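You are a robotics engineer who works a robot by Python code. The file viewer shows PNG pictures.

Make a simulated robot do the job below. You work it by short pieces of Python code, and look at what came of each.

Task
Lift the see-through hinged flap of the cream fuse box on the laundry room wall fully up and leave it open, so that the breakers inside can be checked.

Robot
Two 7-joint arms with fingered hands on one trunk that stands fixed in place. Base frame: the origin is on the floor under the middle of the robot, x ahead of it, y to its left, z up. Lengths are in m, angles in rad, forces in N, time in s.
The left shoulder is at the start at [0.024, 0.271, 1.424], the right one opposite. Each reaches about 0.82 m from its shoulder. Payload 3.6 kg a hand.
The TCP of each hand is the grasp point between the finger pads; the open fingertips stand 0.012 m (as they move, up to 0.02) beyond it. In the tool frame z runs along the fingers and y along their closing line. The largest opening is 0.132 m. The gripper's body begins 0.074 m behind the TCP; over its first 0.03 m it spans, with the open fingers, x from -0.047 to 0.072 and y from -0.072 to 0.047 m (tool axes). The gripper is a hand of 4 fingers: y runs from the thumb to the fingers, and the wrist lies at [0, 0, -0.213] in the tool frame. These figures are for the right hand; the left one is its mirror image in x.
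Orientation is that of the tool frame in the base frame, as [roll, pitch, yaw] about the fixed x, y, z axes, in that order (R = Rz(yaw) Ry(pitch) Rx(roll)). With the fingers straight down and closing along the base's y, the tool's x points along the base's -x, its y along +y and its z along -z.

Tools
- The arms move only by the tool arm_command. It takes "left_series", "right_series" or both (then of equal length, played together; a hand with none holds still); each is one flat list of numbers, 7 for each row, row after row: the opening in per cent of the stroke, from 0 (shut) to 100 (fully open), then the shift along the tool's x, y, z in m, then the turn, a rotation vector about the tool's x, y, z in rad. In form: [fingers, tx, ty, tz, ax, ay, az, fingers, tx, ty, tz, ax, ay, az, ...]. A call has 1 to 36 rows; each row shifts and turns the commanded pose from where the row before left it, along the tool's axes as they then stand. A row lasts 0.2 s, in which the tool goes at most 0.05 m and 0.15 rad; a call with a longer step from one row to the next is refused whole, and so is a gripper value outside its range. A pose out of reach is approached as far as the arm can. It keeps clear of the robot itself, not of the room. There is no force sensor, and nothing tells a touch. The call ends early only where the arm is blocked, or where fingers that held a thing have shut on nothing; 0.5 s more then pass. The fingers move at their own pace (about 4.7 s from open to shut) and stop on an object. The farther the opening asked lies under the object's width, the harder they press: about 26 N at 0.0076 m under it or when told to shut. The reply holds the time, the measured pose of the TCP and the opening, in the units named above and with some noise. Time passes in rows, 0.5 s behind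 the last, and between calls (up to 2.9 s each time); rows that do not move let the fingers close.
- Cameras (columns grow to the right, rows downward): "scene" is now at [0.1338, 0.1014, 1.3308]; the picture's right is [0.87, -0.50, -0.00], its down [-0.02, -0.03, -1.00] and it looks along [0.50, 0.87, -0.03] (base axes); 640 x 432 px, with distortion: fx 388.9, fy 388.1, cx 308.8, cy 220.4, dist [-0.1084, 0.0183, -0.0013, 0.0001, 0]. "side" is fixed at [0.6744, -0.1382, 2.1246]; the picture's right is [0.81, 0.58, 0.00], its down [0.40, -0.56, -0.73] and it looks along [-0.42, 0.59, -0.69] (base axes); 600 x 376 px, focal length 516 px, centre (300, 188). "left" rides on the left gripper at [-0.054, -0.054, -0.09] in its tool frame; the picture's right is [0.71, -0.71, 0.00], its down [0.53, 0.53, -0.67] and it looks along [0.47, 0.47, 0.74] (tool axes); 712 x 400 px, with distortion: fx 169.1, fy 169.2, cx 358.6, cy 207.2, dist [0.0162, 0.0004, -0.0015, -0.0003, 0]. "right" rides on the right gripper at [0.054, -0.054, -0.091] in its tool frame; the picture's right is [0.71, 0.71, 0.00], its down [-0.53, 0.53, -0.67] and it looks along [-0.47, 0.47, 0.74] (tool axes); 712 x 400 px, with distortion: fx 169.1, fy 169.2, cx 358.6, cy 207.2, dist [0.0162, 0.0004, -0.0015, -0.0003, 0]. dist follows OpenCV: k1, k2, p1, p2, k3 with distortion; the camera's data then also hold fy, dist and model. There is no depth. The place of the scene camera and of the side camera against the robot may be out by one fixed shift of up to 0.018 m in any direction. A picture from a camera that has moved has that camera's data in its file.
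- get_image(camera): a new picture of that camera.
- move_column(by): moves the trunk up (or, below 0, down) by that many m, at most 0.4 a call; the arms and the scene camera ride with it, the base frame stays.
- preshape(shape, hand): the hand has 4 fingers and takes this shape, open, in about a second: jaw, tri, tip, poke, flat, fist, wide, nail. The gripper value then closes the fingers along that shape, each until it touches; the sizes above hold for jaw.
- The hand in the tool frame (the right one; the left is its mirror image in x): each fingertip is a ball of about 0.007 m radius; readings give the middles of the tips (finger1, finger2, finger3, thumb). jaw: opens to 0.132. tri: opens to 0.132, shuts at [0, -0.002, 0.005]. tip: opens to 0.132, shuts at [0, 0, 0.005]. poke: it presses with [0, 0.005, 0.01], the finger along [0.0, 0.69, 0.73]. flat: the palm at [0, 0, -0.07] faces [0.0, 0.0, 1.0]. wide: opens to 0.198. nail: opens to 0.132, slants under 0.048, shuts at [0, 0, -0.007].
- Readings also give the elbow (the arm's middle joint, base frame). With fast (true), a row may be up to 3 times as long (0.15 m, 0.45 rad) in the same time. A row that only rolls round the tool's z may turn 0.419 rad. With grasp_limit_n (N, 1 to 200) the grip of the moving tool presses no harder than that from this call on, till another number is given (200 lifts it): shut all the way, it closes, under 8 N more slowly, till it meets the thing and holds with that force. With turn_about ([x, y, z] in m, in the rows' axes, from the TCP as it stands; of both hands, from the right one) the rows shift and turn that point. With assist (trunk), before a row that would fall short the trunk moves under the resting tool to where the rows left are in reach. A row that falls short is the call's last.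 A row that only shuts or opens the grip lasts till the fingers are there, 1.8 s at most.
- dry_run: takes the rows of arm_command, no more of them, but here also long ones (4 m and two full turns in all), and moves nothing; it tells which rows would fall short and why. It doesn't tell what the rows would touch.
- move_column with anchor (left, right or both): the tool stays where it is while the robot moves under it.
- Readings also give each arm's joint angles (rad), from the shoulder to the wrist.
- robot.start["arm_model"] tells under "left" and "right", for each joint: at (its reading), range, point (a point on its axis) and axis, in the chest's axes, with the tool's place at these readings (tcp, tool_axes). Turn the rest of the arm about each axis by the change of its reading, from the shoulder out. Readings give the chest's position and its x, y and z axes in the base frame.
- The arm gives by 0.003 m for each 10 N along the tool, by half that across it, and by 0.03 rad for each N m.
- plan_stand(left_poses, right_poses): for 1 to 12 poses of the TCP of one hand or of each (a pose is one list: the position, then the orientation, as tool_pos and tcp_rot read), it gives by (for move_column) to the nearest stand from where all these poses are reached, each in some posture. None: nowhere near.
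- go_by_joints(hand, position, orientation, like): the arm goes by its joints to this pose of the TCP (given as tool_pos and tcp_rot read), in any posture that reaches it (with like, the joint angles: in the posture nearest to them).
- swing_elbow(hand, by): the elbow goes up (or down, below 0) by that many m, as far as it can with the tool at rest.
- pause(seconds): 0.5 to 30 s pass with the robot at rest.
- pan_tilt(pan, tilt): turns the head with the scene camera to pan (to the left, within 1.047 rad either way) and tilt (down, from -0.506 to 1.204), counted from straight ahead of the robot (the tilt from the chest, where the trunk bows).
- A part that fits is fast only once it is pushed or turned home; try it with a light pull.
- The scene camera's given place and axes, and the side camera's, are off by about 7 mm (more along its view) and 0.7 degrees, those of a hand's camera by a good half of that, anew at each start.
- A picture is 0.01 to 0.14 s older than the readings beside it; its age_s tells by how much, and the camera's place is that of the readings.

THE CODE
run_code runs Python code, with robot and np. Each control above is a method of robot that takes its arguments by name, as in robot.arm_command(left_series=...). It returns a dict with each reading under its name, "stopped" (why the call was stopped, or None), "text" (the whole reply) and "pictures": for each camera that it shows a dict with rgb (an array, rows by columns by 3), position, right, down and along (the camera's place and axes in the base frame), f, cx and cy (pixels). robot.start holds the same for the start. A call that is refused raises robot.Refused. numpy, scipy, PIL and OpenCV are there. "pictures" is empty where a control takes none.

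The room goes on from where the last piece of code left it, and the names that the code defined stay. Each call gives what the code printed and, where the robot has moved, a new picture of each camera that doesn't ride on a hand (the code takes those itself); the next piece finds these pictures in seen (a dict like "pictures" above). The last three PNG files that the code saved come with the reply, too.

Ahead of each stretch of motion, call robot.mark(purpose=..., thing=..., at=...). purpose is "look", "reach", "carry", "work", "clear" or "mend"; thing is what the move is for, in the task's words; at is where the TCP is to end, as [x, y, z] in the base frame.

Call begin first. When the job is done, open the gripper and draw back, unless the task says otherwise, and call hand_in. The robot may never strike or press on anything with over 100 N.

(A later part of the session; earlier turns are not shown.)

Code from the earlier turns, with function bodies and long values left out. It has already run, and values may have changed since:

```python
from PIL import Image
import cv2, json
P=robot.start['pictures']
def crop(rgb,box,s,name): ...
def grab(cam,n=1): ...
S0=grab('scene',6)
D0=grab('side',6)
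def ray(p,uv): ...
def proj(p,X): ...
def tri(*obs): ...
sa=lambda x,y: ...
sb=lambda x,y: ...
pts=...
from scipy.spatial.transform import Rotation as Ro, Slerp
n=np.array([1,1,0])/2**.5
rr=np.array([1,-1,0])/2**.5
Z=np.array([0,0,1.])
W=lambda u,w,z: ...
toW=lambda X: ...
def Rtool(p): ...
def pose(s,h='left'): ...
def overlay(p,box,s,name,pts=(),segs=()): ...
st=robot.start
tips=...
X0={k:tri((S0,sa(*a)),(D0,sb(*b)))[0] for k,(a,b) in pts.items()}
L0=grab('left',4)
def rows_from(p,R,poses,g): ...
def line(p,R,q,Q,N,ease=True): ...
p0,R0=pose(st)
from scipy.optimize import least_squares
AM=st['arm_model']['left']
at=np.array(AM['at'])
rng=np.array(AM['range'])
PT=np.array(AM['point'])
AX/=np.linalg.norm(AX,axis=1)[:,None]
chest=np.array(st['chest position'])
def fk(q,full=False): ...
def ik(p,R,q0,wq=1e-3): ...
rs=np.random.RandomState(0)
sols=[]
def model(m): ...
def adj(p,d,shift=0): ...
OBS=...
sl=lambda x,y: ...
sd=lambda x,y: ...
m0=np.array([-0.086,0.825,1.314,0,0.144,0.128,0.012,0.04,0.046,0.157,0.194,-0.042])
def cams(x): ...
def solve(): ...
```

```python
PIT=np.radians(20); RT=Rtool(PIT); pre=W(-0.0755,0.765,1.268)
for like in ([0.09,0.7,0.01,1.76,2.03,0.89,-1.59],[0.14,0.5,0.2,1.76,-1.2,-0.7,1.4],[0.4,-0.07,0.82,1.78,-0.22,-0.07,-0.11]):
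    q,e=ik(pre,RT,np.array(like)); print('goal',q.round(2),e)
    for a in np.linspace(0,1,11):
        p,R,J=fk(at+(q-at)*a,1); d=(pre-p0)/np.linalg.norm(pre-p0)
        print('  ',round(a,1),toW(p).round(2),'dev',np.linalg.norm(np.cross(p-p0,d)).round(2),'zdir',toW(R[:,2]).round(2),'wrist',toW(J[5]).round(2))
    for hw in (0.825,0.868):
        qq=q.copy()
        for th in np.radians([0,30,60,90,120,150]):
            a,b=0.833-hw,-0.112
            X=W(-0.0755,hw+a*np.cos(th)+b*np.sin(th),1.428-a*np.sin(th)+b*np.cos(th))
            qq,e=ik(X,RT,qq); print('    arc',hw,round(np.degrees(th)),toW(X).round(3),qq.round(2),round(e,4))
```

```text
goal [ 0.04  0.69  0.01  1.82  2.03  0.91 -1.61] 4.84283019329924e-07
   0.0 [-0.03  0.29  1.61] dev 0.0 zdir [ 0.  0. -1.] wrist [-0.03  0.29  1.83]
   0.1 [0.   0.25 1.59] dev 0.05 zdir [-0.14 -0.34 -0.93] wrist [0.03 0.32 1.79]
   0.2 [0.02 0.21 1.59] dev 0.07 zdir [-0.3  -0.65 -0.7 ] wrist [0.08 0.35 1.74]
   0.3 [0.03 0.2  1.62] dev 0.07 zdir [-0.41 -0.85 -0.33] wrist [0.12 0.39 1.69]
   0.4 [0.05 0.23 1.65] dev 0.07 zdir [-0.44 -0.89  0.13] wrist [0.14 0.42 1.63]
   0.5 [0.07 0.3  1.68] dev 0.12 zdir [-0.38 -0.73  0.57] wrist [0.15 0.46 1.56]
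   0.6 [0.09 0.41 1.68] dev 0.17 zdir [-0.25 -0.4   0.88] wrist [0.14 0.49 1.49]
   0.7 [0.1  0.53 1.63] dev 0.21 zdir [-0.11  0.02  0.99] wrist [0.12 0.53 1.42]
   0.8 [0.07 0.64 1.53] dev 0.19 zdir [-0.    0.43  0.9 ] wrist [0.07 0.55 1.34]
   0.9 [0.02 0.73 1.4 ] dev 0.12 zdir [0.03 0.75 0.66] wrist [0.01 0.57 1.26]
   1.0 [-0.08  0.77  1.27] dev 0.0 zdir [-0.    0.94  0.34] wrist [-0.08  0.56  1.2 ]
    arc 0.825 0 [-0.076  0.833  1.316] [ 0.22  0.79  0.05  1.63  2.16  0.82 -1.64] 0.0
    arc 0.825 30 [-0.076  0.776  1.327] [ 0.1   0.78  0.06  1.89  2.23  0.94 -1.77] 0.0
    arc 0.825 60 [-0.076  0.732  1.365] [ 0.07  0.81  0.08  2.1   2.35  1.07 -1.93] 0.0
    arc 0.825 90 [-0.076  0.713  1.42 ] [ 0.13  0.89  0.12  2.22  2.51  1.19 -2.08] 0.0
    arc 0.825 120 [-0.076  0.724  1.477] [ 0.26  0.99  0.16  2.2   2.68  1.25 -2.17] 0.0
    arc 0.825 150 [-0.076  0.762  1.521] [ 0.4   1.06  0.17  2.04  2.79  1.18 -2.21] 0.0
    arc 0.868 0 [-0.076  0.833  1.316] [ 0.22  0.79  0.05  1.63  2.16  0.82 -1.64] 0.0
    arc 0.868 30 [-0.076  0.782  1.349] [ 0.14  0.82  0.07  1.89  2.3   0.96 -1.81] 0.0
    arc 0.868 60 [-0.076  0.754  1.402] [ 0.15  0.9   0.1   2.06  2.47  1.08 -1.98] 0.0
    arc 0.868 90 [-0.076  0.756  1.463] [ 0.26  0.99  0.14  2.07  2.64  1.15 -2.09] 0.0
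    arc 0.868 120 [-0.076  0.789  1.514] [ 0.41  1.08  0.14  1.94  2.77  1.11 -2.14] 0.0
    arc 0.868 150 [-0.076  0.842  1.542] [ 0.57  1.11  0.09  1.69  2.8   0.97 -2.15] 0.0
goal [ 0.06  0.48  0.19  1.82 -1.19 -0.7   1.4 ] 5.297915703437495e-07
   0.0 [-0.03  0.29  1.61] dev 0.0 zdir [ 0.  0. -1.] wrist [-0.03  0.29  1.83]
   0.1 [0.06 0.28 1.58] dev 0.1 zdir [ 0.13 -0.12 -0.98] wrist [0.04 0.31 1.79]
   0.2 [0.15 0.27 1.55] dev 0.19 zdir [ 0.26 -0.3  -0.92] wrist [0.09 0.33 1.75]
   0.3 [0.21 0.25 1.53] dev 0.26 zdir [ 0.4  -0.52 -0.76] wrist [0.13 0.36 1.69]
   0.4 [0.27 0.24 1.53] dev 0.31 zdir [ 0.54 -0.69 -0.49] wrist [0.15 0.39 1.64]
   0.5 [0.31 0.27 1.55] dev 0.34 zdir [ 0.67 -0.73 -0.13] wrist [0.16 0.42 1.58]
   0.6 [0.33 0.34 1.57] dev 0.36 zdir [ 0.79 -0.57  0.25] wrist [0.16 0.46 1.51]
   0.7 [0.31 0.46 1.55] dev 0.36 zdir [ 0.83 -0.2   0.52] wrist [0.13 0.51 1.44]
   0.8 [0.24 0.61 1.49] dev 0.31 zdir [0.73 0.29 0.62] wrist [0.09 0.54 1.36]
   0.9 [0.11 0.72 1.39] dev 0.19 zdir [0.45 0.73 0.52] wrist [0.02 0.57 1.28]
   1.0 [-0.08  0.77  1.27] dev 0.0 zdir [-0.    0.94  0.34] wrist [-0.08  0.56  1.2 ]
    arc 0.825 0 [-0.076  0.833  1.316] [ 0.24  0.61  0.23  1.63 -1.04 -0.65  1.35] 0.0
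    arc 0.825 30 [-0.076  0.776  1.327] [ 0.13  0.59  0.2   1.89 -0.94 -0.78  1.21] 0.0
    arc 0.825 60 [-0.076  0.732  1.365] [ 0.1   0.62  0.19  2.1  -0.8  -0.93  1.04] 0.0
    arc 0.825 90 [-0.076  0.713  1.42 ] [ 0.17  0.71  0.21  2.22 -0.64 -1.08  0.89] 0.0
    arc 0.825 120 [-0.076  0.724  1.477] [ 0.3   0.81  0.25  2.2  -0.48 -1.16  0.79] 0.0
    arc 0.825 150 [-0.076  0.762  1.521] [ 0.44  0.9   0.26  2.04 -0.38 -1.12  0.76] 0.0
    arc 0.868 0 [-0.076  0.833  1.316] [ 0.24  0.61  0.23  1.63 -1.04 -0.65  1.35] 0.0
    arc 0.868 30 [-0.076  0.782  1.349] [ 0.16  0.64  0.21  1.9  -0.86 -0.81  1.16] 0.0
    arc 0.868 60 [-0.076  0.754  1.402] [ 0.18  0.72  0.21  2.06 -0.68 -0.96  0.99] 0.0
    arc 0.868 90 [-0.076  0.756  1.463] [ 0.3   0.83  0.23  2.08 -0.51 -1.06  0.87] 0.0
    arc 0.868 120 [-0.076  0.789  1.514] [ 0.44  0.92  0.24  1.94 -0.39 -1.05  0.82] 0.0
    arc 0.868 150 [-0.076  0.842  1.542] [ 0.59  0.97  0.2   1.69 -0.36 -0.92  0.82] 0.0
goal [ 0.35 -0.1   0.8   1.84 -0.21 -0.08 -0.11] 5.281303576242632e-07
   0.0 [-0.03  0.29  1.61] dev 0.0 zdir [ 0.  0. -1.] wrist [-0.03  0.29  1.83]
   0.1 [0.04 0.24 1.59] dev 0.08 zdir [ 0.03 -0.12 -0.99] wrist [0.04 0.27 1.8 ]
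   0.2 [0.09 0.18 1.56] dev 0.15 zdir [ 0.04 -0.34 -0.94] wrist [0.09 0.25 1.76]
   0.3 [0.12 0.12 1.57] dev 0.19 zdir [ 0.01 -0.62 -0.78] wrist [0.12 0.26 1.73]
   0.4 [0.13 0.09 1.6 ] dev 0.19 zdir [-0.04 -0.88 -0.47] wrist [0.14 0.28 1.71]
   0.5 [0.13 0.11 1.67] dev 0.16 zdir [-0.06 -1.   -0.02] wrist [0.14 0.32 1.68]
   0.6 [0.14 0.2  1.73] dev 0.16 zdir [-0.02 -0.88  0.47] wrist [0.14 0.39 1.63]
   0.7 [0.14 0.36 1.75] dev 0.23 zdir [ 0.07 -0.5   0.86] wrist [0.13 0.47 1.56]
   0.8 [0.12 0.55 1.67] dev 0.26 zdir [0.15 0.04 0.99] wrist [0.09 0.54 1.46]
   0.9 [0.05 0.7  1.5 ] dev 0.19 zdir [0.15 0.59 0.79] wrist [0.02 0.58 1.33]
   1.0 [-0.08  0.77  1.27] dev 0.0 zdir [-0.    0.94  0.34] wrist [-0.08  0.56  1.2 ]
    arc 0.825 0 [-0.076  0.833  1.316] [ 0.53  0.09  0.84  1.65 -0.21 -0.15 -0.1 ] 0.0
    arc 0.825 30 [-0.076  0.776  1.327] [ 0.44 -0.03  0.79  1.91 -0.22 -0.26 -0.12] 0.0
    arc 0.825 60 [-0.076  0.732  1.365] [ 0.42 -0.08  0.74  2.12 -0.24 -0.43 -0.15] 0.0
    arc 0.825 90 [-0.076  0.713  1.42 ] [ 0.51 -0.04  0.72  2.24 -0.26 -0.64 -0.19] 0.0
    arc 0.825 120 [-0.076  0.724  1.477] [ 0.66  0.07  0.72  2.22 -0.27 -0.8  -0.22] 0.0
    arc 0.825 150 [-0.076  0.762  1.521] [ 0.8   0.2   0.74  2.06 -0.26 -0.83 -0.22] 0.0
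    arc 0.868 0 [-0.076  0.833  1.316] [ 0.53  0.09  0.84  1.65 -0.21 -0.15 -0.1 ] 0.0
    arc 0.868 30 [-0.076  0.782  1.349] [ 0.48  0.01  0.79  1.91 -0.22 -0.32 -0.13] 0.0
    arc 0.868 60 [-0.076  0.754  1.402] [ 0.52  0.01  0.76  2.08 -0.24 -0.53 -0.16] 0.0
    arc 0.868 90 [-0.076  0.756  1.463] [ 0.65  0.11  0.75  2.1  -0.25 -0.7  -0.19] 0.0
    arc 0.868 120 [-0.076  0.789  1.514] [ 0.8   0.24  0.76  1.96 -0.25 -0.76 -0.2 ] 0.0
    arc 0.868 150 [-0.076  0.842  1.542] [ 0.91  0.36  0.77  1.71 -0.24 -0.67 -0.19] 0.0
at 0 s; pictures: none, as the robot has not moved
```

```python
def curve(p,R,q,Q,N,bulge,rb=np.zeros(3),k=1.0):
    sl=Slerp([0,1],Ro.from_matrix([R,Q])); t=np.arange(1,N+1)/N; t=0.5*t+0.5*(3*t**2-2*t**3)
    return [(p+(q-p)*a+4*a*(1-a)*bulge,Ro.from_rotvec(4*a*(1-a)*rb).as_matrix()@sl(min(a,1)**k).as_matrix()) for a in t]
first=True
for b in [(0,0.08,0.08),(-0.1,0.08,0.08),(0.1,0.08,0.08),(0.15,0.1,0.05),(0,0.12,0),(0.1,0.05,-0.05),(0,0.05,-0.1)]:
  for k in (0.8,1.0,1.6):
    ps=curve(p0,R0,pre,RT,24,W(*b),k=k)
    r=robot.dry_run(left_series=rows_from(p0,R0,ps,100))
    if first: print(r.keys()); first=False
    print(b,k,r['text'].split('\n')[0][:170])
```

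```text
dict_keys(['stopped', 'text', 'left hand would fall short', 'left fingertips at the last pose, as now bent (base frame)', 'pictures'])
(0, 0.08, 0.08) 0.8 left hand would fall short: row 1, 2, 3, 4, 15, 16, 17, 18, 19, 20, 21, 22, 23, 24 (row 1: joint 1, 6 at its end (1 is at the shoulder); short by 0.014 m and 0.07 rad; an
(0, 0.08, 0.08) 1.0 left hand would fall short: row 1, 2, 3, 4, 6, 16, 17, 18, 19, 20, 21, 22, 23, 24 (row 1: joint 1, 6 at its end (1 is at the shoulder); short by 0.01 m and 0.035 rad; ano
(0, 0.08, 0.08) 1.6 left hand would fall short: row 2, 3, 4, 21, 22, 23, 24 (row 2: joint 1, 6 at its end (1 is at the shoulder); short by 0.022 m and 0.017 rad; another posture of the arm r
(-0.1, 0.08, 0.08) 0.8 left hand would fall short: row 1, 2, 3, 4, 5, 6, 7, 13, 14, 15, 16, 17, 18, 19, 20, 21, 22, 23, 24 (row 1: joint 1, 6 at its end (1 is at the shoulder); short by 0.018 m
(-0.1, 0.08, 0.08) 1.0 left hand would fall short: row 1, 2, 3, 4, 5, 6, 7, 14, 15, 16, 17, 18, 19, 20, 21, 22, 23, 24 (row 1: joint 1, 6 at its end (1 is at the shoulder); short by 0.016 m and
(-0.1, 0.08, 0.08) 1.6 left hand would fall short: row 1, 2, 3, 4, 5, 6, 7, 8, 16, 17, 18, 19, 20, 21, 22, 23, 24 (row 1: joint 1, 6 at its end (1 is at the shoulder); short by 0.012 m and 0.0 
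(0.1, 0.08, 0.08) 0.8 left hand would fall short: row 1, 2, 21, 22, 23, 24 (row 1: joint 1, 6 at its end (1 is at the shoulder); short by 0.01 m and 0.052 rad; another posture of the arm reach
(0.1, 0.08, 0.08) 1.0 left hand would fall short: row 2, 20, 21, 22, 23, 24 (row 2: joint 1, 6 at its end (1 is at the shoulder); short by 0.012 m and 0.035 rad; another posture of the arm rea
(0.1, 0.08, 0.08) 1.6 left hand would fall short: row 21, 22, 23, 24 (row 21: joint 3, 5 at its end (1 is at the shoulder); short by 0.017 m and 0.07 rad; another posture of the arm reaches th
(0.15, 0.1, 0.05) 0.8 left hand would fall short: row 20, 21, 22, 23, 24 (row 20: joint 3, 5 at its end (1 is at the shoulder); short by 0.015 m and 0.035 rad; another posture of the arm reach
(0.15, 0.1, 0.05) 1.0 left hand would fall short: row 20, 21, 22, 23, 24 (row 20: joint 3, 5 at its end (1 is at the shoulder); short by 0.004 m and 0.017 rad; another posture of the arm reach
(0.15, 0.1, 0.05) 1.6 left hand would fall short: row 21, 22, 23, 24 (row 21: joint 3, 5 at its end (1 is at the shoulder); short by 0.009 m and 0.035 rad; another posture of the arm reaches t
(0, 0.12, 0) 0.8 left hand would fall short: row 1, 2, 19, 20, 21, 22, 23 (row 1: joint 1, 6 at its end (1 is at the shoulder); short by 0.012 m and 0.052 rad; another posture of the arm 
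(0, 0.12, 0) 1.0 left hand would fall short: row 2, 19, 20, 21, 22, 23, 24 (row 2: joint 1, 6 at its end (1 is at the shoulder); short by 0.009 m and 0.017 rad; another posture of the arm
(0, 0.12, 0) 1.6 left hand would fall short: row 20, 21, 22, 23, 24 (row 20: joint 3, 5 at its end (1 is at the shoulder); short by 0.012 m and 0.087 rad; another posture of the arm reach
(0.1, 0.05, -0.05) 0.8 left hand would fall short: row 20, 21, 22, 23, 24 (row 20: joint 3, 5 at its end (1 is at the shoulder); short by 0.02 m and 0.07 rad; another posture of the arm reaches
(0.1, 0.05, -0.05) 1.0 left hand would fall short: row 20, 21, 22, 23, 24 (row 20: joint 3, 5 at its end (1 is at the shoulder); short by 0.011 m and 0.052 rad; another posture of the arm reach
(0.1, 0.05, -0.05) 1.6 left hand would fall short: row 21, 22, 23, 24 (row 21: joint 3, 5 at its end (1 is at the shoulder); short by 0.013 m and 0.07 rad; another posture of the arm reaches th
(0, 0.05, -0.1) 0.8 left hand would fall short: row 11, 12, 13, 15, 24 (row 11: joint 3, 4 at its end (1 is at the shoulder); short by 0.033 m and 0.105 rad; another posture of the arm reach
(0, 0.05, -0.1) 1.0 left hand would fall short: row 18, 19, 20, 21, 22, 23, 24 (row 18: joint 3, 5 at its end (1 is at the shoulder); short by 0.007 m and 0.035 rad; another posture of the a
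(0, 0.05, -0.1) 1.6 left hand would fall short: row 20, 21, 22, 23, 24 (row 20: joint 3, 5 at its end (1 is at the shoulder); short by 0.012 m and 0.105 rad; another posture of the arm reach
at 0 s; pictures: scene, side
```

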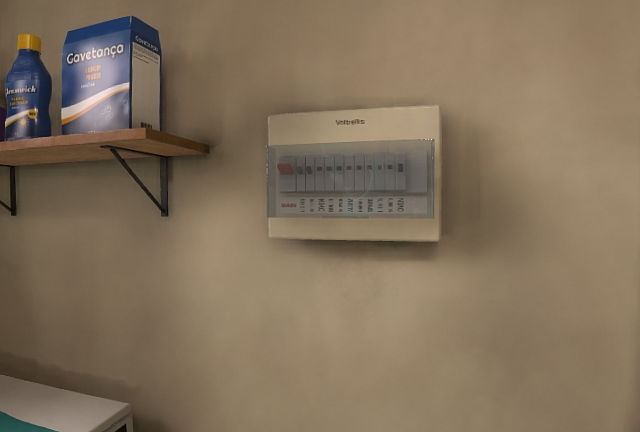

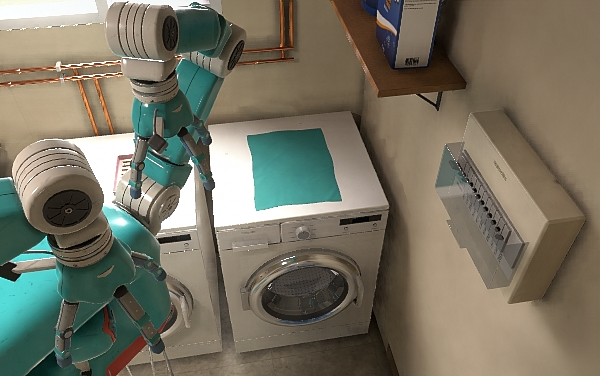

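```python
def jac(q):
    R=np.eye(3);t=np.zeros(3);O=[];A=[]
    for i in range(7):
        O.append(R@PT[i]+t+chest);A.append(R@AX[i])
        Ri=cv2.Rodrigues(AX[i]*(q[i]-at[i]))[0]
        t=t+R@(PT[i]-Ri@PT[i]); R=R@Ri
    p=R@np.array(AM['tcp'])+t+chest; Rt=R@np.array(AM['tool_axes']).T
    A=np.array(A);O=np.array(O)
    return p,Rt,np.vstack([np.cross(A,p-O).T,A.T])
def track(ps,q):
    out=[];q=q.copy()
    for p,R in ps:
        for it in range(12):
            a,b,J=jac(q); e=np.r_[p-a,0.3*cv2.Rodrigues(R@b.T)[0].ravel()]; J[3:]*=.3
            dq=J.T@np.linalg.solve(J@J.T+1e-4*np.eye(6),e)
            lim=((q+dq>rng[:,1])|(q+dq<rng[:,0])); J[:,lim]=0
            dq=J.T@np.linalg.solve(J@J.T+1e-4*np.eye(6),e)
            q=np.clip(q+dq,rng[:,0],rng[:,1])
        out.append(np.r_[q,np.linalg.norm(e)])
    return np.array(out)
print(track(curve(p0,R0,pre,RT,24,W(0,0.1,0),k=1.4),at)[::2].round(2))
for b in [(0.05,0.06,0),(0.12,0.06,0),(0.08,0.1,-0.05)]:
  for yw in (-0.5,-0.8,-1.1):
   for k in (1.0,1.3):
    ps=curve(p0,R0,pre,RT,30,W(*b),rb=np.array([0,0,yw]),k=k)
    T=track(ps,at)
    r=robot.dry_run(left_series=rows_from(p0,R0,ps,100))
    print(b,yw,k,T[-1,:7].round(2),np.abs(np.diff(T[:,:7],axis=0)).max().round(2),r['text'].split('\n')[0][:120])
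```

```text
[[ 2.92  1.32 -1.84  1.76 -0.43  2.01 -0.47  0.  ]
 [ 2.91  1.38 -1.94  1.79 -0.57  2.   -0.62  0.  ]
 [ 2.84  1.44 -1.99  1.83 -0.76  2.   -0.76  0.  ]
 [ 2.76  1.49 -2.03  1.87 -1.    1.96 -0.91  0.  ]
 [ 2.68  1.54 -2.08  1.93 -1.27  1.88 -1.04  0.  ]
 [ 2.6   1.58 -2.16  2.   -1.55  1.77 -1.1   0.  ]
 [ 2.5   1.6  -2.25  2.09 -1.87  1.65 -1.08  0.  ]
 [ 2.37  1.59 -2.35  2.15 -2.23  1.56 -0.98  0.  ]
 [ 2.21  1.54 -2.46  2.17 -2.59  1.54 -0.82  0.  ]
 [ 2.05  1.41 -2.57  2.11 -2.86  1.61 -0.62  0.  ]
 [ 1.86  1.19 -2.57  1.95 -2.86  1.76 -0.46  0.04]
 [ 1.7   1.04 -2.57  1.8  -2.86  1.89 -0.36  0.06]]
(0.05, 0.06, 0) -0.5 1.0 [ 1.66  0.89 -2.57  1.7  -2.67  1.95 -0.3 ] 2.3 left hand would fall short: row 21, 22, 23, 24, 25, 26, 27, 28, 29, 30 (row 21: joint 5 at its end (1 is at the shoulder
(0.05, 0.06, 0) -0.5 1.3 [-1.11  2.57  0.41  1.94 -2.86  1.65 -0.49] 1.5 left hand would fall short: row 22, 23, 24, 25, 26, 27, 28, 29, 30 (row 22: joint 5 at its end (1 is at the shoulder); s
(0.05, 0.06, 0) -0.8 1.0 [ 2.58  2.45 -2.57  2.08 -2.86  0.74 -2.01] 0.36 left hand would fall short: row 20, 21, 22, 23, 24, 25, 26, 27, 28, 29, 30 (row 20: joint 5 at its end (1 is at the shou
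(0.05, 0.06, 0) -0.8 1.3 [-0.    0.4   0.59  1.82 -2.84  0.14 -3.  ] 1.65 left hand would fall short: row 21, 22, 23, 24, 25, 26, 27, 28, 29, 30 (row 21: joint 5 at its end (1 is at the shoulder
(0.05, 0.06, 0) -1.1 1.0 [ 2.44  2.44 -2.48  2.05 -2.78  0.6  -2.04] 0.32 left hand would fall short: row 21, 22, 23, 24, 25, 26, 27, 28, 29, 30 (row 21: joint 3, 5 at its end (1 is at the shoul
(0.05, 0.06, 0) -1.1 1.3 [ 2.5   2.43 -2.54  2.04 -2.81  0.63 -2.02] 0.36 left hand would fall short: row 22, 23, 24, 25, 26, 27, 28, 29, 30 (row 22: joint 3, 5 at its end (1 is at the shoulder)
(0.12, 0.06, 0) -0.5 1.0 [ 1.64  0.97 -2.57  1.72 -2.82  1.93 -0.32] 0.35 left hand would fall short: row 21, 22, 23, 24, 25, 26, 27, 28, 29, 30 (row 21: joint 3, 5 at its end (1 is at the shoul
(0.12, 0.06, 0) -0.5 1.3 [ 1.65  0.94 -2.57  1.71 -2.77  1.94 -0.32] 0.36 left hand would fall short: row 23, 24, 25, 26, 27, 28, 29, 30 (row 23: joint 3, 5 at its end (1 is at the shoulder); sh
(0.12, 0.06, 0) -0.8 1.0 [ 2.97  2.57 -2.57  1.82 -2.49  0.66 -2.65] 2.85 left hand would fall short: row 20, 21, 22, 23, 24, 25, 26, 27, 28, 29, 30 (row 20: joint 5 at its end (1 is at the shou
(0.12, 0.06, 0) -0.8 1.3 [ 1.64  0.95 -2.57  1.72 -2.79  1.94 -0.32] 1.35 left hand would fall short: row 22, 23, 24, 25, 26, 27, 28, 29, 30 (row 22: joint 5 at its end (1 is at the shoulder); s
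(0.12, 0.06, 0) -1.1 1.0 [ 0.    0.39  0.6   1.83 -2.86  0.15 -3.  ] 1.98 left hand would fall short: row 20, 25, 26, 27, 28, 29, 30 (row 20: joint 5 at its end (1 is at the shoulder); short by 
(0.12, 0.06, 0) -1.1 1.3 [ 0.    0.39  0.6   1.83 -2.86  0.15 -3.  ] 1.85 left hand would fall short: row 21, 24, 25, 26, 27, 28, 29, 30 (row 21: joint 5 at its end (1 is at the shoulder); short
(0.08, 0.1, -0.05) -0.5 1.0 [ 1.63  0.98 -2.57  1.73 -2.85  1.93 -0.33] 1.5 left hand would fall short: row 20, 21, 22, 23, 24, 25, 26, 27, 28, 29, 30 (row 20: joint 5 at its end (1 is at the shou
(0.08, 0.1, -0.05) -0.5 1.3 [ 1.64  0.97 -2.57  1.72 -2.83  1.93 -0.33] 1.8 left hand would fall short: row 21, 22, 23, 24, 25, 26, 27, 28, 29, 30 (row 21: joint 5 at its end (1 is at the shoulder
(0.08, 0.1, -0.05) -0.8 1.0 [ 0.    0.39  0.6   1.83 -2.86  0.15 -3.  ] 1.75 left hand would fall short: row 19, 21, 22, 23, 24, 25, 26, 27, 28, 29, 30 (row 19: joint 5 at its end (1 is at the shou
(0.08, 0.1, -0.05) -0.8 1.3 [-1.15  2.49  0.16  1.94  2.86  1.65 -0.31] 5.67 left hand would fall short: row 21, 22, 23, 24, 25, 26, 27, 28, 29, 30 (row 21: joint 5 at its end (1 is at the shoulder
(0.08, 0.1, -0.05) -1.1 1.0 [ 2.56  2.46 -2.57  2.07 -2.86  0.7  -2.01] 0.39 left hand would fall short: row 19, 20, 21, 22, 23, 24, 25, 26, 27, 28, 29, 30 (row 19: joint 5 at its end (1 is at the 
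(0.08, 0.1, -0.05) -1.1 1.3 [ 2.48  2.37 -2.57  2.08 -2.86  0.74 -1.89] 0.47 left hand would fall short: row 21, 22, 23, 24, 25, 26, 27, 28, 29, 30 (row 21: joint 3, 5 at its end (1 is at the shoul
at 0 s; pictures: scene, side
```

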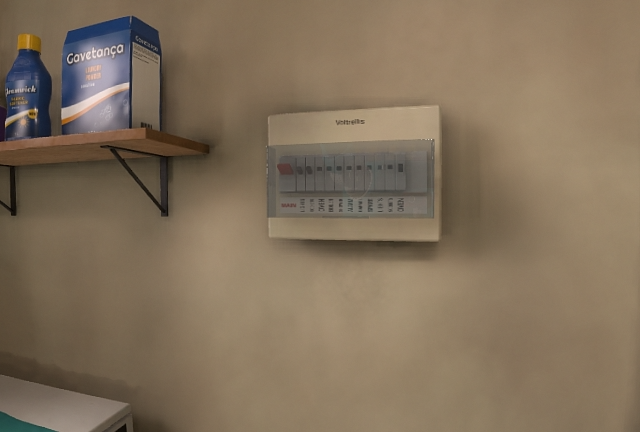

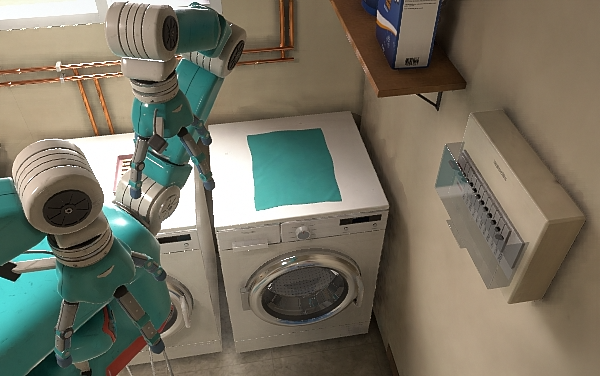

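```python
def pathcost(ps):
    L=sum(np.linalg.norm(b[0]-a[0]) for a,b in zip(ps,ps[1:])); A=sum(np.linalg.norm(cv2.Rodrigues(a[1].T@b[1])[0]) for a,b in zip(ps,ps[1:])); return round(L,2),round(A,2)
cands={}
for name,like in dict(a=[0.64,1.4,-1.18,1.79,2.51,1.58,-1.01],b=[0.09,0.83,-0.12,1.76,2.09,1.02,-1.51],c=[0.39,1.31,-0.82,1.78,-0.75,-1.47,2.0],d=[0.09,0.67,0.03,1.76,-1.12,-0.87,1.53],e=[0.36,-0.04,0.77,1.78,-0.74,-0.09,0.45]).items():
    q,e=ik(pre,RT,np.array(like))
    ts=np.linspace(0,1,17)
    ps=[jac(at+(q-at)*a)[:2] for a in ts]; d=(pre-p0)/np.linalg.norm(pre-p0)
    print(name,'linear',pathcost(ps),max(np.linalg.norm(np.cross(p-p0,d)) for p,R in ps).round(2))
    def Q(x,ts,q=q): return np.array([at+(q-at)*a+np.sin(np.pi*a)*x[:7]+np.sin(2*np.pi*a)*x[7:14]+np.sin(3*np.pi*a)*x[14:] for a in ts])
    def res(x):
        qs=Q(x,ts); ps=[jac(qq)[:2] for qq in qs]; r=[]
        for a,b in zip(ps,ps[1:]): r+=list(b[0]-a[0])+list(0.2*cv2.Rodrigues(a[1].T@b[1])[0].ravel())
        return np.r_[r,0.08*np.diff(qs,axis=0).ravel(),np.maximum(0,qs-rng[:,1]).ravel(),np.maximum(0,rng[:,0]-qs).ravel()]
    x=least_squares(res,np.zeros(21),max_nfev=25).x
    t=np.arange(0,31)/30; t=0.5*t+0.5*(3*t**2-2*t**3)
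    qs=Q(x,t); ps=[jac(qq)[:2] for qq in qs]
    off=p0-ps[0][0]; ps=[(p+off*(1-a),Ro.from_matrix(R).as_matrix()) for (p,R),a in zip(ps,t)]
    cands[name]=(qs,ps)
    T=track(ps[1:],at)
    print('  opt',pathcost(ps),'tracked end',T[-1].round(2),np.abs(np.diff(T[:,:7],axis=0)).max().round(2))
    print('  ',robot.dry_run(left_series=rows_from(p0,R0,ps[1:],100))['text'].split('\n')[0][:160])
```

```text
a linear (np.float64(0.83), np.float64(4.63)) 0.19
  opt (np.float64(0.59), np.float64(4.28)) tracked end [ 1.1   1.43 -1.83  1.85  2.67  1.76 -0.8   0.  ] 0.21
   every row is in reach
b linear (np.float64(0.93), np.float64(4.68)) 0.2
  opt (np.float64(0.6), np.float64(4.28)) tracked end [ 1.02  1.44 -1.72  1.85  2.64  1.74 -0.83  0.  ] 0.2
   every row is in reach
c linear (np.float64(1.03), np.float64(4.62)) 0.35
  opt (np.float64(0.62), np.float64(4.63)) tracked end [ 2.63  2.49 -2.57  1.86 -2.86  0.2   3.    0.4 ] 0.64
   left hand would fall short: row 18, 19, 20, 21, 22, 23, 24, 25, 26, 27, 28, 29, 30 (row 18: joint 2, 3 at its end (1 is at the shoulder); short by 0.003 m and 0
d linear (np.float64(1.13), np.float64(4.48)) 0.37
  opt (np.float64(0.63), np.float64(4.41)) tracked end [ 1.38  1.36 -2.21  1.84  2.81  1.82 -0.64  0.  ] 0.2
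   every row is in reach
e linear (np.float64(1.34), np.float64(4.42)) 0.27
  opt (np.float64(0.61), np.float64(4.3)) tracked end [ 1.17  1.42 -1.91  1.85  2.7   1.77 -0.76  0.  ] 0.16
   every row is in reach
at 0 s; pictures: scene, side
```

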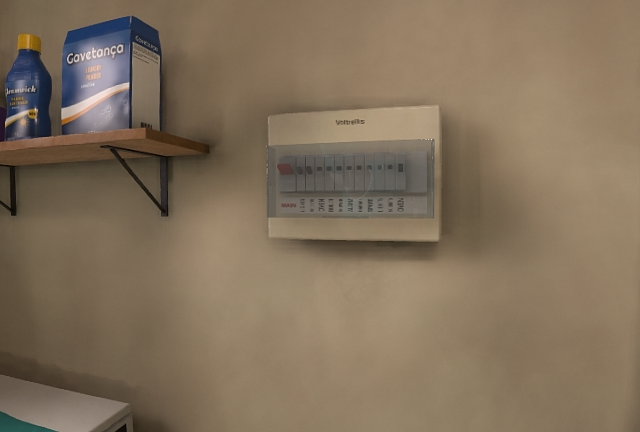

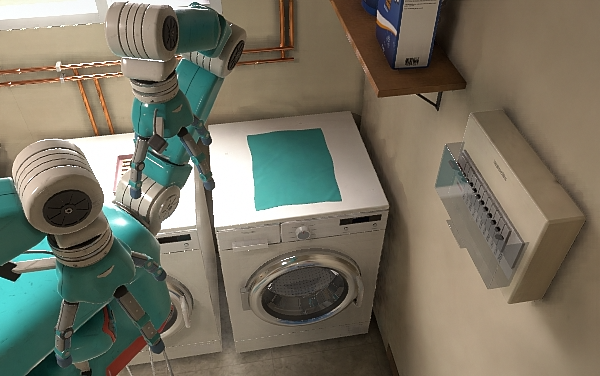

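```python
qs,ps=cands['b']
T=track(ps[1:],at)
for (p,R),q in list(zip(ps[1:],T))[1::2]:
    J=fk(q[:7],1)[2]; print(toW(p).round(2),'z',toW(R[:,2]).round(2),'y',toW(R[:,1]).round(2),'wrist',toW(J[5]).round(2),'elb',toW(J[3]).round(2),q[:7].round(2))
print('right',toW(pose(st,'right')[0]),'head',toW(S0['position']))
for hw in (0.825,0.868):
  for dp in (0,15):
    arc=[]
    for th in np.radians([0,30,60,90,120,150,170]):
        a,b=0.833-hw,-0.112
        arc.append((W(-0.0755,hw+a*np.cos(th)+b*np.sin(th),1.428-a*np.sin(th)+b*np.cos(th)),Rtool(PIT+np.radians(dp)*min(1,th/1.57))))
    print(hw,dp,robot.dry_run(left_series=rows_from(p0,R0,ps[2::2]+arc,100))['text'].split('\n')[0][:200])
    print(track(arc,T[-1,:7]).round(2))
```

```text
[-0.02  0.31  1.6 ] z [ 0.04 -0.17 -0.98] y [-0.71  0.69 -0.15] wrist [-0.03  0.35  1.81] elb [-0.27  0.39  1.66] [ 2.85  1.38 -1.84  1.74 -0.34  1.95 -0.47]
[-0.02  0.34  1.58] z [ 0.09 -0.38 -0.92] y [-0.72  0.61 -0.32] wrist [-0.04  0.42  1.78] elb [-0.29  0.42  1.63] [ 2.75  1.48 -1.88  1.73 -0.28  1.89 -0.52]
[-0.02  0.37  1.57] z [ 0.17 -0.58 -0.79] y [-0.73  0.46 -0.5 ] wrist [-0.06  0.49  1.74] elb [-0.3   0.44  1.6 ] [ 2.63  1.59 -1.94  1.72 -0.2   1.83 -0.59]
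[-0.02  0.4   1.55] z [ 0.26 -0.76 -0.59] y [-0.72  0.26 -0.65] wrist [-0.08  0.57  1.67] elb [-0.32  0.45  1.57] [ 2.49  1.69 -2.02  1.69 -0.08  1.79 -0.68]
[-0.02  0.44  1.53] z [ 0.36 -0.87 -0.33] y [-0.68  0.   -0.74] wrist [-0.1   0.63  1.6 ] elb [-0.33  0.46  1.54] [ 2.34  1.75 -2.11  1.64  0.08  1.76 -0.8 ]
[-0.03  0.48  1.5 ] z [ 0.46 -0.89 -0.03] y [-0.59 -0.28 -0.75] wrist [-0.12  0.67  1.51] elb [-0.33  0.46  1.52] [ 2.16  1.76 -2.21  1.6   0.31  1.77 -0.95]
[-0.03  0.52  1.47] z [ 0.55 -0.79  0.28] y [-0.47 -0.57 -0.67] wrist [-0.14  0.69  1.41] elb [-0.32  0.48  1.51] [ 1.95  1.71 -2.3   1.57  0.6   1.82 -1.11]
[-0.03  0.56  1.44] z [ 0.6  -0.56  0.57] y [-0.32 -0.82 -0.48] wrist [-0.16  0.68  1.32] elb [-0.3   0.49  1.49] [ 1.73  1.63 -2.37  1.58  0.92  1.92 -1.21]
[-0.03  0.59  1.41] z [ 0.58 -0.26  0.77] y [-0.16 -0.97 -0.2 ] wrist [-0.16  0.65  1.24] elb [-0.29  0.51  1.46] [ 1.42  1.57 -2.21  1.63  1.22  1.97 -1.21]
[-0.04  0.63  1.38] z [0.49 0.08 0.87] y [-0.03 -0.99  0.11] wrist [-0.14  0.61  1.2 ] elb [-0.29  0.51  1.42] [ 1.2   1.51 -2.05  1.7   1.51  1.99 -1.17]
[-0.04  0.67  1.36] z [0.35 0.38 0.85] y [ 0.06 -0.92  0.39] wrist [-0.12  0.58  1.17] elb [-0.28  0.52  1.4 ] [ 1.09  1.46 -1.94  1.76  1.8   2.   -1.11]
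[-0.05  0.7   1.33] z [0.21 0.62 0.75] y [ 0.09 -0.78  0.62] wrist [-0.1   0.57  1.17] elb [-0.27  0.52  1.39] [ 1.06  1.42 -1.87  1.8   2.09  1.97 -1.04]
[-0.06  0.73  1.31] z [0.1  0.79 0.61] y [ 0.09 -0.62  0.78] wrist [-0.08  0.56  1.18] elb [-0.27  0.52  1.39] [ 1.04  1.41 -1.8   1.83  2.34  1.91 -0.97]
[-0.07  0.75  1.29] z [0.03 0.89 0.46] y [ 0.05 -0.46  0.89] wrist [-0.07  0.56  1.19] elb [-0.27  0.52  1.39] [ 1.03  1.42 -1.75  1.84  2.52  1.82 -0.9 ]
[-0.08  0.77  1.27] z [-0.    0.94  0.34] y [-0.   -0.34  0.94] wrist [-0.08  0.56  1.2 ] elb [-0.28  0.52  1.39] [ 1.02  1.44 -1.72  1.85  2.64  1.74 -0.83]
right [0.1955 0.2157 1.5729] head [0.0229 0.1663 1.3308]
0.825 0 every row is in reach
[[ 1.11  1.47 -1.68  1.66  2.69  1.49 -0.83  0.  ]
 [ 1.12  1.55 -1.68  1.92  2.69  1.65 -0.92  0.  ]
 [ 1.17  1.65 -1.66  2.14  2.71  1.73 -1.03  0.  ]
 [ 1.27  1.75 -1.6   2.26  2.8   1.7  -1.15  0.  ]
 [ 1.63  1.91 -1.83  2.26  2.8   1.53 -1.24  0.03]
 [ 2.13  1.85 -2.32  2.08  2.8   1.37 -1.14  0.03]
 [ 2.51  1.7  -2.45  2.01  2.8   1.29 -1.51  0.16]]
0.825 15 every row is in reach
[[ 1.11  1.47 -1.68  1.66  2.69  1.49 -0.83  0.  ]
 [ 1.1   1.51 -1.7   1.86  2.61  1.7  -0.89  0.  ]
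 [ 1.13  1.58 -1.7   2.03  2.54  1.83 -0.98  0.  ]
 [ 1.2   1.65 -1.67  2.12  2.5   1.83 -1.07  0.  ]
 [ 1.3   1.74 -1.61  2.13  2.58  1.7  -1.14  0.  ]
 [ 1.38  1.75 -1.56  1.99  2.64  1.51 -1.15  0.  ]
 [ 1.4   1.71 -1.55  1.84  2.65  1.4  -1.12  0.  ]]
0.868 0 every row is in reach
[[ 1.11  1.47 -1.68  1.66  2.69  1.49 -0.83  0.  ]
 [ 1.16  1.59 -1.67  1.93  2.71  1.6  -0.95  0.  ]
 [ 1.25  1.7  -1.62  2.1   2.77  1.61 -1.07  0.  ]
 [ 0.52  1.67 -0.58  2.09  2.84  1.45 -1.38  0.  ]
 [ 0.42  1.46 -0.16  1.94  2.86  1.24 -1.72  0.  ]
 [ 0.58  1.34 -0.15  1.69  2.86  1.05 -1.86  0.  ]
 [ 0.69  1.29 -0.21  1.5   2.82  0.91 -1.86  0.  ]]
0.868 15 every row is in reach
[[ 1.11  1.47 -1.68  1.66  2.69  1.49 -0.83  0.  ]
 [ 1.13  1.55 -1.68  1.88  2.63  1.66 -0.91  0.  ]
 [ 1.2   1.63 -1.66  2.    2.59  1.71 -1.    0.  ]
 [ 1.28  1.69 -1.62  2.    2.57  1.64 -1.06  0.  ]
 [ 1.36  1.71 -1.57  1.88  2.63  1.46 -1.1   0.  ]
 [ 1.4   1.64 -1.55  1.63  2.64  1.27 -1.06  0.  ]
 [ 1.4   1.56 -1.55  1.41  2.61  1.16 -0.99  0.  ]]
at 0 s; pictures: scene, side
```

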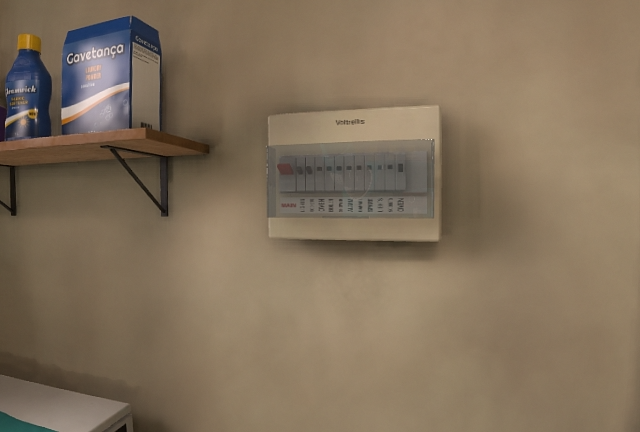

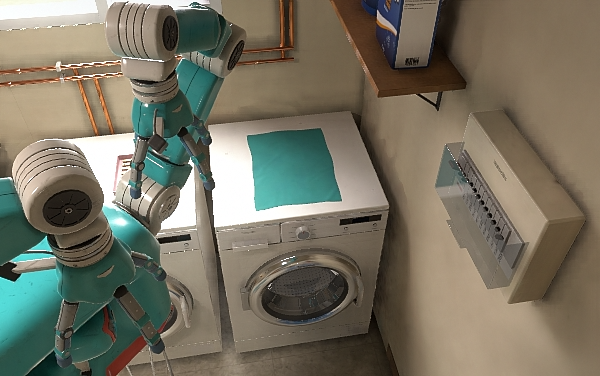

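```python
for nm in 'de':
    qs,ps=cands[nm]
    T=track(ps[1:],at); print(nm)
    for (p,R),q in list(zip(ps[1:],T))[1::2]:
        J=fk(q[:7],1)[2]; print(toW(p).round(2),'z',toW(R[:,2]).round(2),'y',toW(R[:,1]).round(2),'wrist',toW(J[5]).round(2),'elb',toW(J[3]).round(2),q[:7].round(2))
    print(robot.dry_run(left_series=rows_from(p0,R0,ps[2::2]+arc,100))['text'].split('\n')[0][:200])
```

```text
d
[-0.01  0.31  1.6 ] z [ 0.02 -0.14 -0.99] y [-0.73  0.67 -0.11] wrist [-0.02  0.34  1.81] elb [-0.26  0.39  1.67] [ 2.85  1.33 -1.84  1.71 -0.35  1.95 -0.45]
[-0.    0.34  1.59] z [ 0.07 -0.32 -0.95] y [-0.78  0.57 -0.25] wrist [-0.02  0.41  1.79] elb [-0.27  0.41  1.65] [ 2.76  1.4  -1.9   1.68 -0.31  1.9  -0.46]
[0.   0.37 1.58] z [ 0.16 -0.5  -0.85] y [-0.84  0.39 -0.38] wrist [-0.03  0.48  1.76] elb [-0.28  0.43  1.62] [ 2.66  1.48 -1.96  1.65 -0.25  1.83 -0.44]
[0.01 0.41 1.56] z [ 0.28 -0.65 -0.71] y [-0.87  0.15 -0.48] wrist [-0.05  0.55  1.71] elb [-0.29  0.44  1.59] [ 2.56  1.57 -2.03  1.61 -0.17  1.76 -0.42]
[0.01 0.44 1.55] z [ 0.42 -0.75 -0.51] y [-0.85 -0.12 -0.52] wrist [-0.07  0.6   1.65] elb [-0.31  0.45  1.57] [ 2.45  1.65 -2.1   1.59 -0.04  1.67 -0.41]
[0.02 0.48 1.53] z [ 0.58 -0.78 -0.24] y [-0.76 -0.41 -0.5 ] wrist [-0.1   0.65  1.58] elb [-0.32  0.46  1.54] [ 2.31  1.72 -2.17  1.59  0.16  1.56 -0.46]
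[0.02 0.52 1.5 ] z [ 0.73 -0.68  0.06] y [-0.61 -0.69 -0.39] wrist [-0.13  0.66  1.49] elb [-0.34  0.46  1.52] [ 2.15  1.78 -2.25  1.63  0.42  1.45 -0.55]
[0.02 0.56 1.47] z [ 0.85 -0.42  0.31] y [-0.38 -0.91 -0.18] wrist [-0.17  0.65  1.4 ] elb [-0.35  0.46  1.5 ] [ 2.    1.84 -2.34  1.73  0.73  1.34 -0.69]
[0.   0.6  1.43] z [ 0.88 -0.08  0.47] y [-0.14 -0.99  0.09] wrist [-0.18  0.62  1.33] elb [-0.36  0.45  1.49] [ 1.89  1.87 -2.43  1.86  1.08  1.27 -0.85]
[-0.01  0.64  1.41] z [0.81 0.26 0.53] y [ 0.06 -0.93  0.36] wrist [-0.18  0.58  1.29] elb [-0.36  0.46  1.49] [ 1.8   1.84 -2.48  1.97  1.47  1.32 -0.99]
[-0.02  0.67  1.38] z [0.65 0.53 0.54] y [ 0.14 -0.79  0.6 ] wrist [-0.16  0.56  1.27] elb [-0.33  0.48  1.49] [ 1.72  1.74 -2.49  2.03  1.85  1.46 -1.02]
[-0.04  0.71  1.35] z [0.47 0.73 0.49] y [ 0.14 -0.61  0.78] wrist [-0.14  0.55  1.25] elb [-0.3   0.5   1.48] [ 1.63  1.62 -2.44  2.02  2.18  1.6  -0.92]
[-0.05  0.74  1.32] z [0.3  0.86 0.42] y [ 0.09 -0.46  0.88] wrist [-0.11  0.56  1.23] elb [-0.27  0.51  1.47] [ 1.54  1.51 -2.36  1.97  2.46  1.7  -0.8 ]
[-0.06  0.76  1.29] z [0.13 0.92 0.36] y [ 0.04 -0.37  0.93] wrist [-0.09  0.56  1.21] elb [-0.25  0.52  1.45] [ 1.45  1.42 -2.27  1.9   2.67  1.76 -0.7 ]
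[-0.08  0.77  1.27] z [-0.    0.94  0.34] y [-0.   -0.34  0.94] wrist [-0.08  0.56  1.2 ] elb [-0.24  0.53  1.43] [ 1.38  1.36 -2.21  1.84  2.81  1.82 -0.64]
every row is in reach
e
[-0.02  0.31  1.6 ] z [ 0.01 -0.15 -0.99] y [-0.71  0.7  -0.11] wrist [-0.02  0.34  1.81] elb [-0.26  0.39  1.67] [ 2.84  1.33 -1.83  1.71 -0.34  1.97 -0.48]
[-0.01  0.34  1.59] z [ 0.03 -0.34 -0.94] y [-0.73  0.64 -0.26] wrist [-0.02  0.41  1.79] elb [-0.27  0.41  1.65] [ 2.74  1.4  -1.88  1.68 -0.29  1.92 -0.53]
[-0.    0.37  1.57] z [ 0.09 -0.54 -0.84] y [-0.76  0.5  -0.41] wrist [-0.02  0.49  1.75] elb [-0.28  0.43  1.62] [ 2.62  1.48 -1.94  1.64 -0.22  1.89 -0.57]
[-0.    0.41  1.56] z [ 0.18 -0.72 -0.68] y [-0.79  0.31 -0.54] wrist [-0.04  0.56  1.7 ] elb [-0.29  0.45  1.59] [ 2.49  1.55 -2.    1.59 -0.11  1.85 -0.62]
[0.   0.44 1.54] z [ 0.29 -0.84 -0.45] y [-0.78  0.07 -0.63] wrist [-0.06  0.62  1.63] elb [-0.29  0.46  1.57] [ 2.34  1.6  -2.07  1.54  0.04  1.82 -0.69]
[0.01 0.48 1.52] z [ 0.4  -0.9  -0.16] y [-0.72 -0.2  -0.67] wrist [-0.08  0.67  1.55] elb [-0.29  0.47  1.54] [ 2.15  1.62 -2.13  1.49  0.26  1.8  -0.8 ]
[0.01 0.52 1.49] z [ 0.51 -0.84  0.17] y [-0.61 -0.5  -0.62] wrist [-0.1   0.7   1.45] elb [-0.29  0.49  1.52] [ 1.93  1.61 -2.2   1.48  0.54  1.81 -0.94]
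[-0.    0.56  1.45] z [ 0.59 -0.64  0.49] y [-0.45 -0.77 -0.46] wrist [-0.13  0.7   1.35] elb [-0.29  0.5   1.49] [ 1.7   1.58 -2.25  1.5   0.86  1.87 -1.05]
[-0.02  0.6   1.42] z [ 0.61 -0.34  0.72] y [-0.28 -0.94 -0.2 ] wrist [-0.15  0.67  1.26] elb [-0.28  0.51  1.47] [ 1.51  1.54 -2.27  1.56  1.18  1.95 -1.09]
[-0.03  0.63  1.39] z [0.56 0.   0.83] y [-0.14 -0.99  0.1 ] wrist [-0.15  0.63  1.21] elb [-0.28  0.51  1.44] [ 1.33  1.51 -2.19  1.65  1.47  1.98 -1.05]
[-0.04  0.67  1.36] z [0.45 0.32 0.83] y [-0.04 -0.92  0.38] wrist [-0.14  0.6   1.19] elb [-0.28  0.52  1.42] [ 1.25  1.47 -2.15  1.72  1.78  1.98 -0.97]
[-0.05  0.71  1.34] z [0.33 0.58 0.75] y [ 0.01 -0.79  0.61] wrist [-0.12  0.58  1.18] elb [-0.27  0.52  1.42] [ 1.21  1.45 -2.09  1.78  2.06  1.94 -0.88]
[-0.06  0.73  1.31] z [0.2  0.76 0.61] y [ 0.03 -0.63  0.78] wrist [-0.1   0.57  1.18] elb [-0.27  0.52  1.41] [ 1.19  1.44 -2.02  1.81  2.32  1.88 -0.82]
[-0.07  0.75  1.29] z [0.09 0.88 0.47] y [ 0.02 -0.47  0.88] wrist [-0.09  0.57  1.19] elb [-0.27  0.52  1.41] [ 1.17  1.43 -1.96  1.83  2.53  1.82 -0.78]
[-0.08  0.77  1.27] z [-0.    0.94  0.34] y [ 0.   -0.34  0.94] wrist [-0.08  0.56  1.2 ] elb [-0.27  0.52  1.41] [ 1.17  1.42 -1.91  1.85  2.7   1.77 -0.76]
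every row is in reach
at 0 s; pictures: scene, side
```

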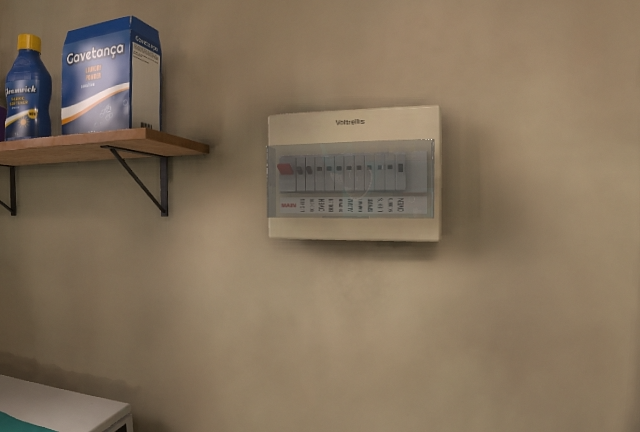

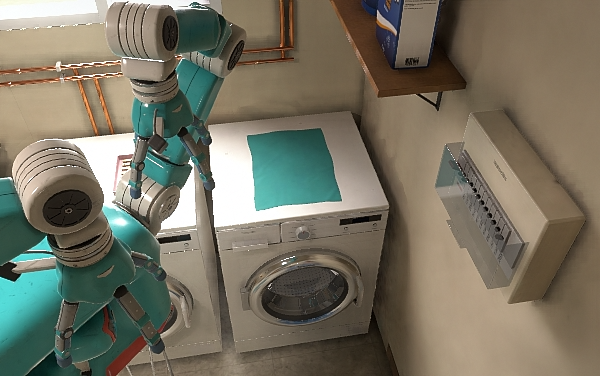

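```python
pb,pd=cands['b'][1],cands['d'][1]
mid=[((a[0]+b[0])/2,Slerp([0,1],Ro.from_matrix([a[1],b[1]]))(.5).as_matrix()) for a,b in zip(pb,pd)]
mid[0]=(p0,R0); mid[-1]=(pre,RT)
s=np.r_[0,np.cumsum([np.linalg.norm(Ro.from_matrix(a[1].T@b[1]).as_rotvec()) for a,b in zip(mid,mid[1:])])]
wt=np.ones(35); wt[:2]=[.4,.75]; wt[-4:]=[.85,.7,.5,.3]
sn=np.minimum(np.cumsum(wt)/wt.sum()*s[-1],s[-1])
from scipy.interpolate import CubicSpline
cs=CubicSpline(s,[m[0] for m in mid]); slp=Slerp(s,Ro.from_matrix([m[1] for m in mid]))
path=[(cs(a),slp(a).as_matrix()) for a in sn]
rows=rows_from(p0,R0,path,100); A=np.array(rows).reshape(-1,7)
print(np.linalg.norm(A[:,1:4],axis=1).max(),np.linalg.norm(A[:,4:],axis=1).max())
t=robot.dry_run(left_series=rows)['text']; print(t)
if t.startswith('every row'):
    robot.mark(purpose='reach',thing='see-through hinged flap of the fuse box',at=[float(v) for v in pre])
    r=robot.preshape(shape='poke',hand='left'); print(r['text'])
    r=robot.arm_command(left_series=rows); print(r['text'])
    cmd=(pre,RT)
    L1=grab('left',4); Image.fromarray(L1['rgb']).resize((1424,800),Image.BICUBIC).save('a.png')
```

```text
0.022944682581485965 0.13247600454349578
every row is in reach
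left fingertips at the last pose, as now bent (base frame): [[0.541, 0.546, 1.27], [0.472, 0.58, 1.339], [0.438, 0.649, 1.27], [0.507, 0.615, 1.202]]
clock: 1.6
left_tool_pos: [0.1832, 0.2246, 1.6107]
left_tcp_rot: [3.141, 0.001, 3.141]
left_opening: 0.0
left_shape: poke
left_fingertips: [[-0.0183, -0.0001, -0.0261], [0.0001, 0.0184, -0.0245], [0.0169, -0.0001, -0.0257], [-0.0004, 0.0018, 0.0058]]
left_joint angles: [2.934, 1.285, -1.803, 1.73, -0.377, 2.011, -0.421]
left_elbow: [0.0686, 0.4469, 1.6752]
right_tool_pos: [0.2903, 0.0134, 1.5746]
right_tcp_rot: [3.141, -0.002, 3.138]
right_opening: 0.1319
right_shape: jaw
right_fingertips: [[0.0715, 0.0002, 0.0044], [0.0002, 0.0716, 0.0057], [-0.0724, -0.0001, 0.0053], [0.0002, -0.0733, 0.0052]]
right_joint angles: [2.669, 0.546, -1.693, 1.176, -0.447, 1.796, 2.754]
right_elbow: [0.172, -0.2379, 1.6998]
trunk travel left (down, up): [-0.662, 0.014]
chest position: [0.0003, -0.0013, 1.3854]
chest axes: [[1.0, -0.0003, -0.0003], [0.0003, 1.0, 0.0], [0.0003, 0.0, 1.0]]
head pan, tilt: [1.051, 0.03]
clock: 9.6
left_tool_pos: [0.4863, 0.5937, 1.2688]
left_tcp_rot: [1.223, 0.001, 2.355]
left_opening: 0.0
left_shape: poke
left_fingertips: [[-0.0186, -0.0005, -0.0271], [0.0, 0.0197, -0.0267], [0.0184, 0.001, -0.0269], [-0.0001, -0.0007, 0.0051]]
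left_joint angles: [1.094, 1.445, -1.808, 1.873, 2.665, 1.765, -0.812]
left_elbow: [0.1702, 0.5632, 1.4057]
right_tool_pos: [0.2912, 0.0146, 1.5733]
right_tcp_rot: [3.141, -0.002, 3.138]
right_opening: 0.1319
right_shape: jaw
right_fingertips: [[0.0715, 0.0002, 0.0044], [0.0002, 0.0716, 0.0057], [-0.0724, -0.0001, 0.0053], [0.0002, -0.0733, 0.0052]]
right_joint angles: [2.669, 0.546, -1.693, 1.176, -0.447, 1.794, 2.754]
right_elbow: [0.172, -0.2379, 1.6998]
left joints allow a turn about the tool's z of: [2.443, -6.109]
trunk travel left (down, up): [-0.662, 0.014]
chest position: [0.0006, -0.0013, 1.3854]
chest axes: [[1.0, 0.0, -0.0004], [0.0, 1.0, -0.0001], [0.0004, 0.0001, 1.0]]
head pan, tilt: [1.051, 0.03]
at 10 s; pictures: scene, side, a.png
```

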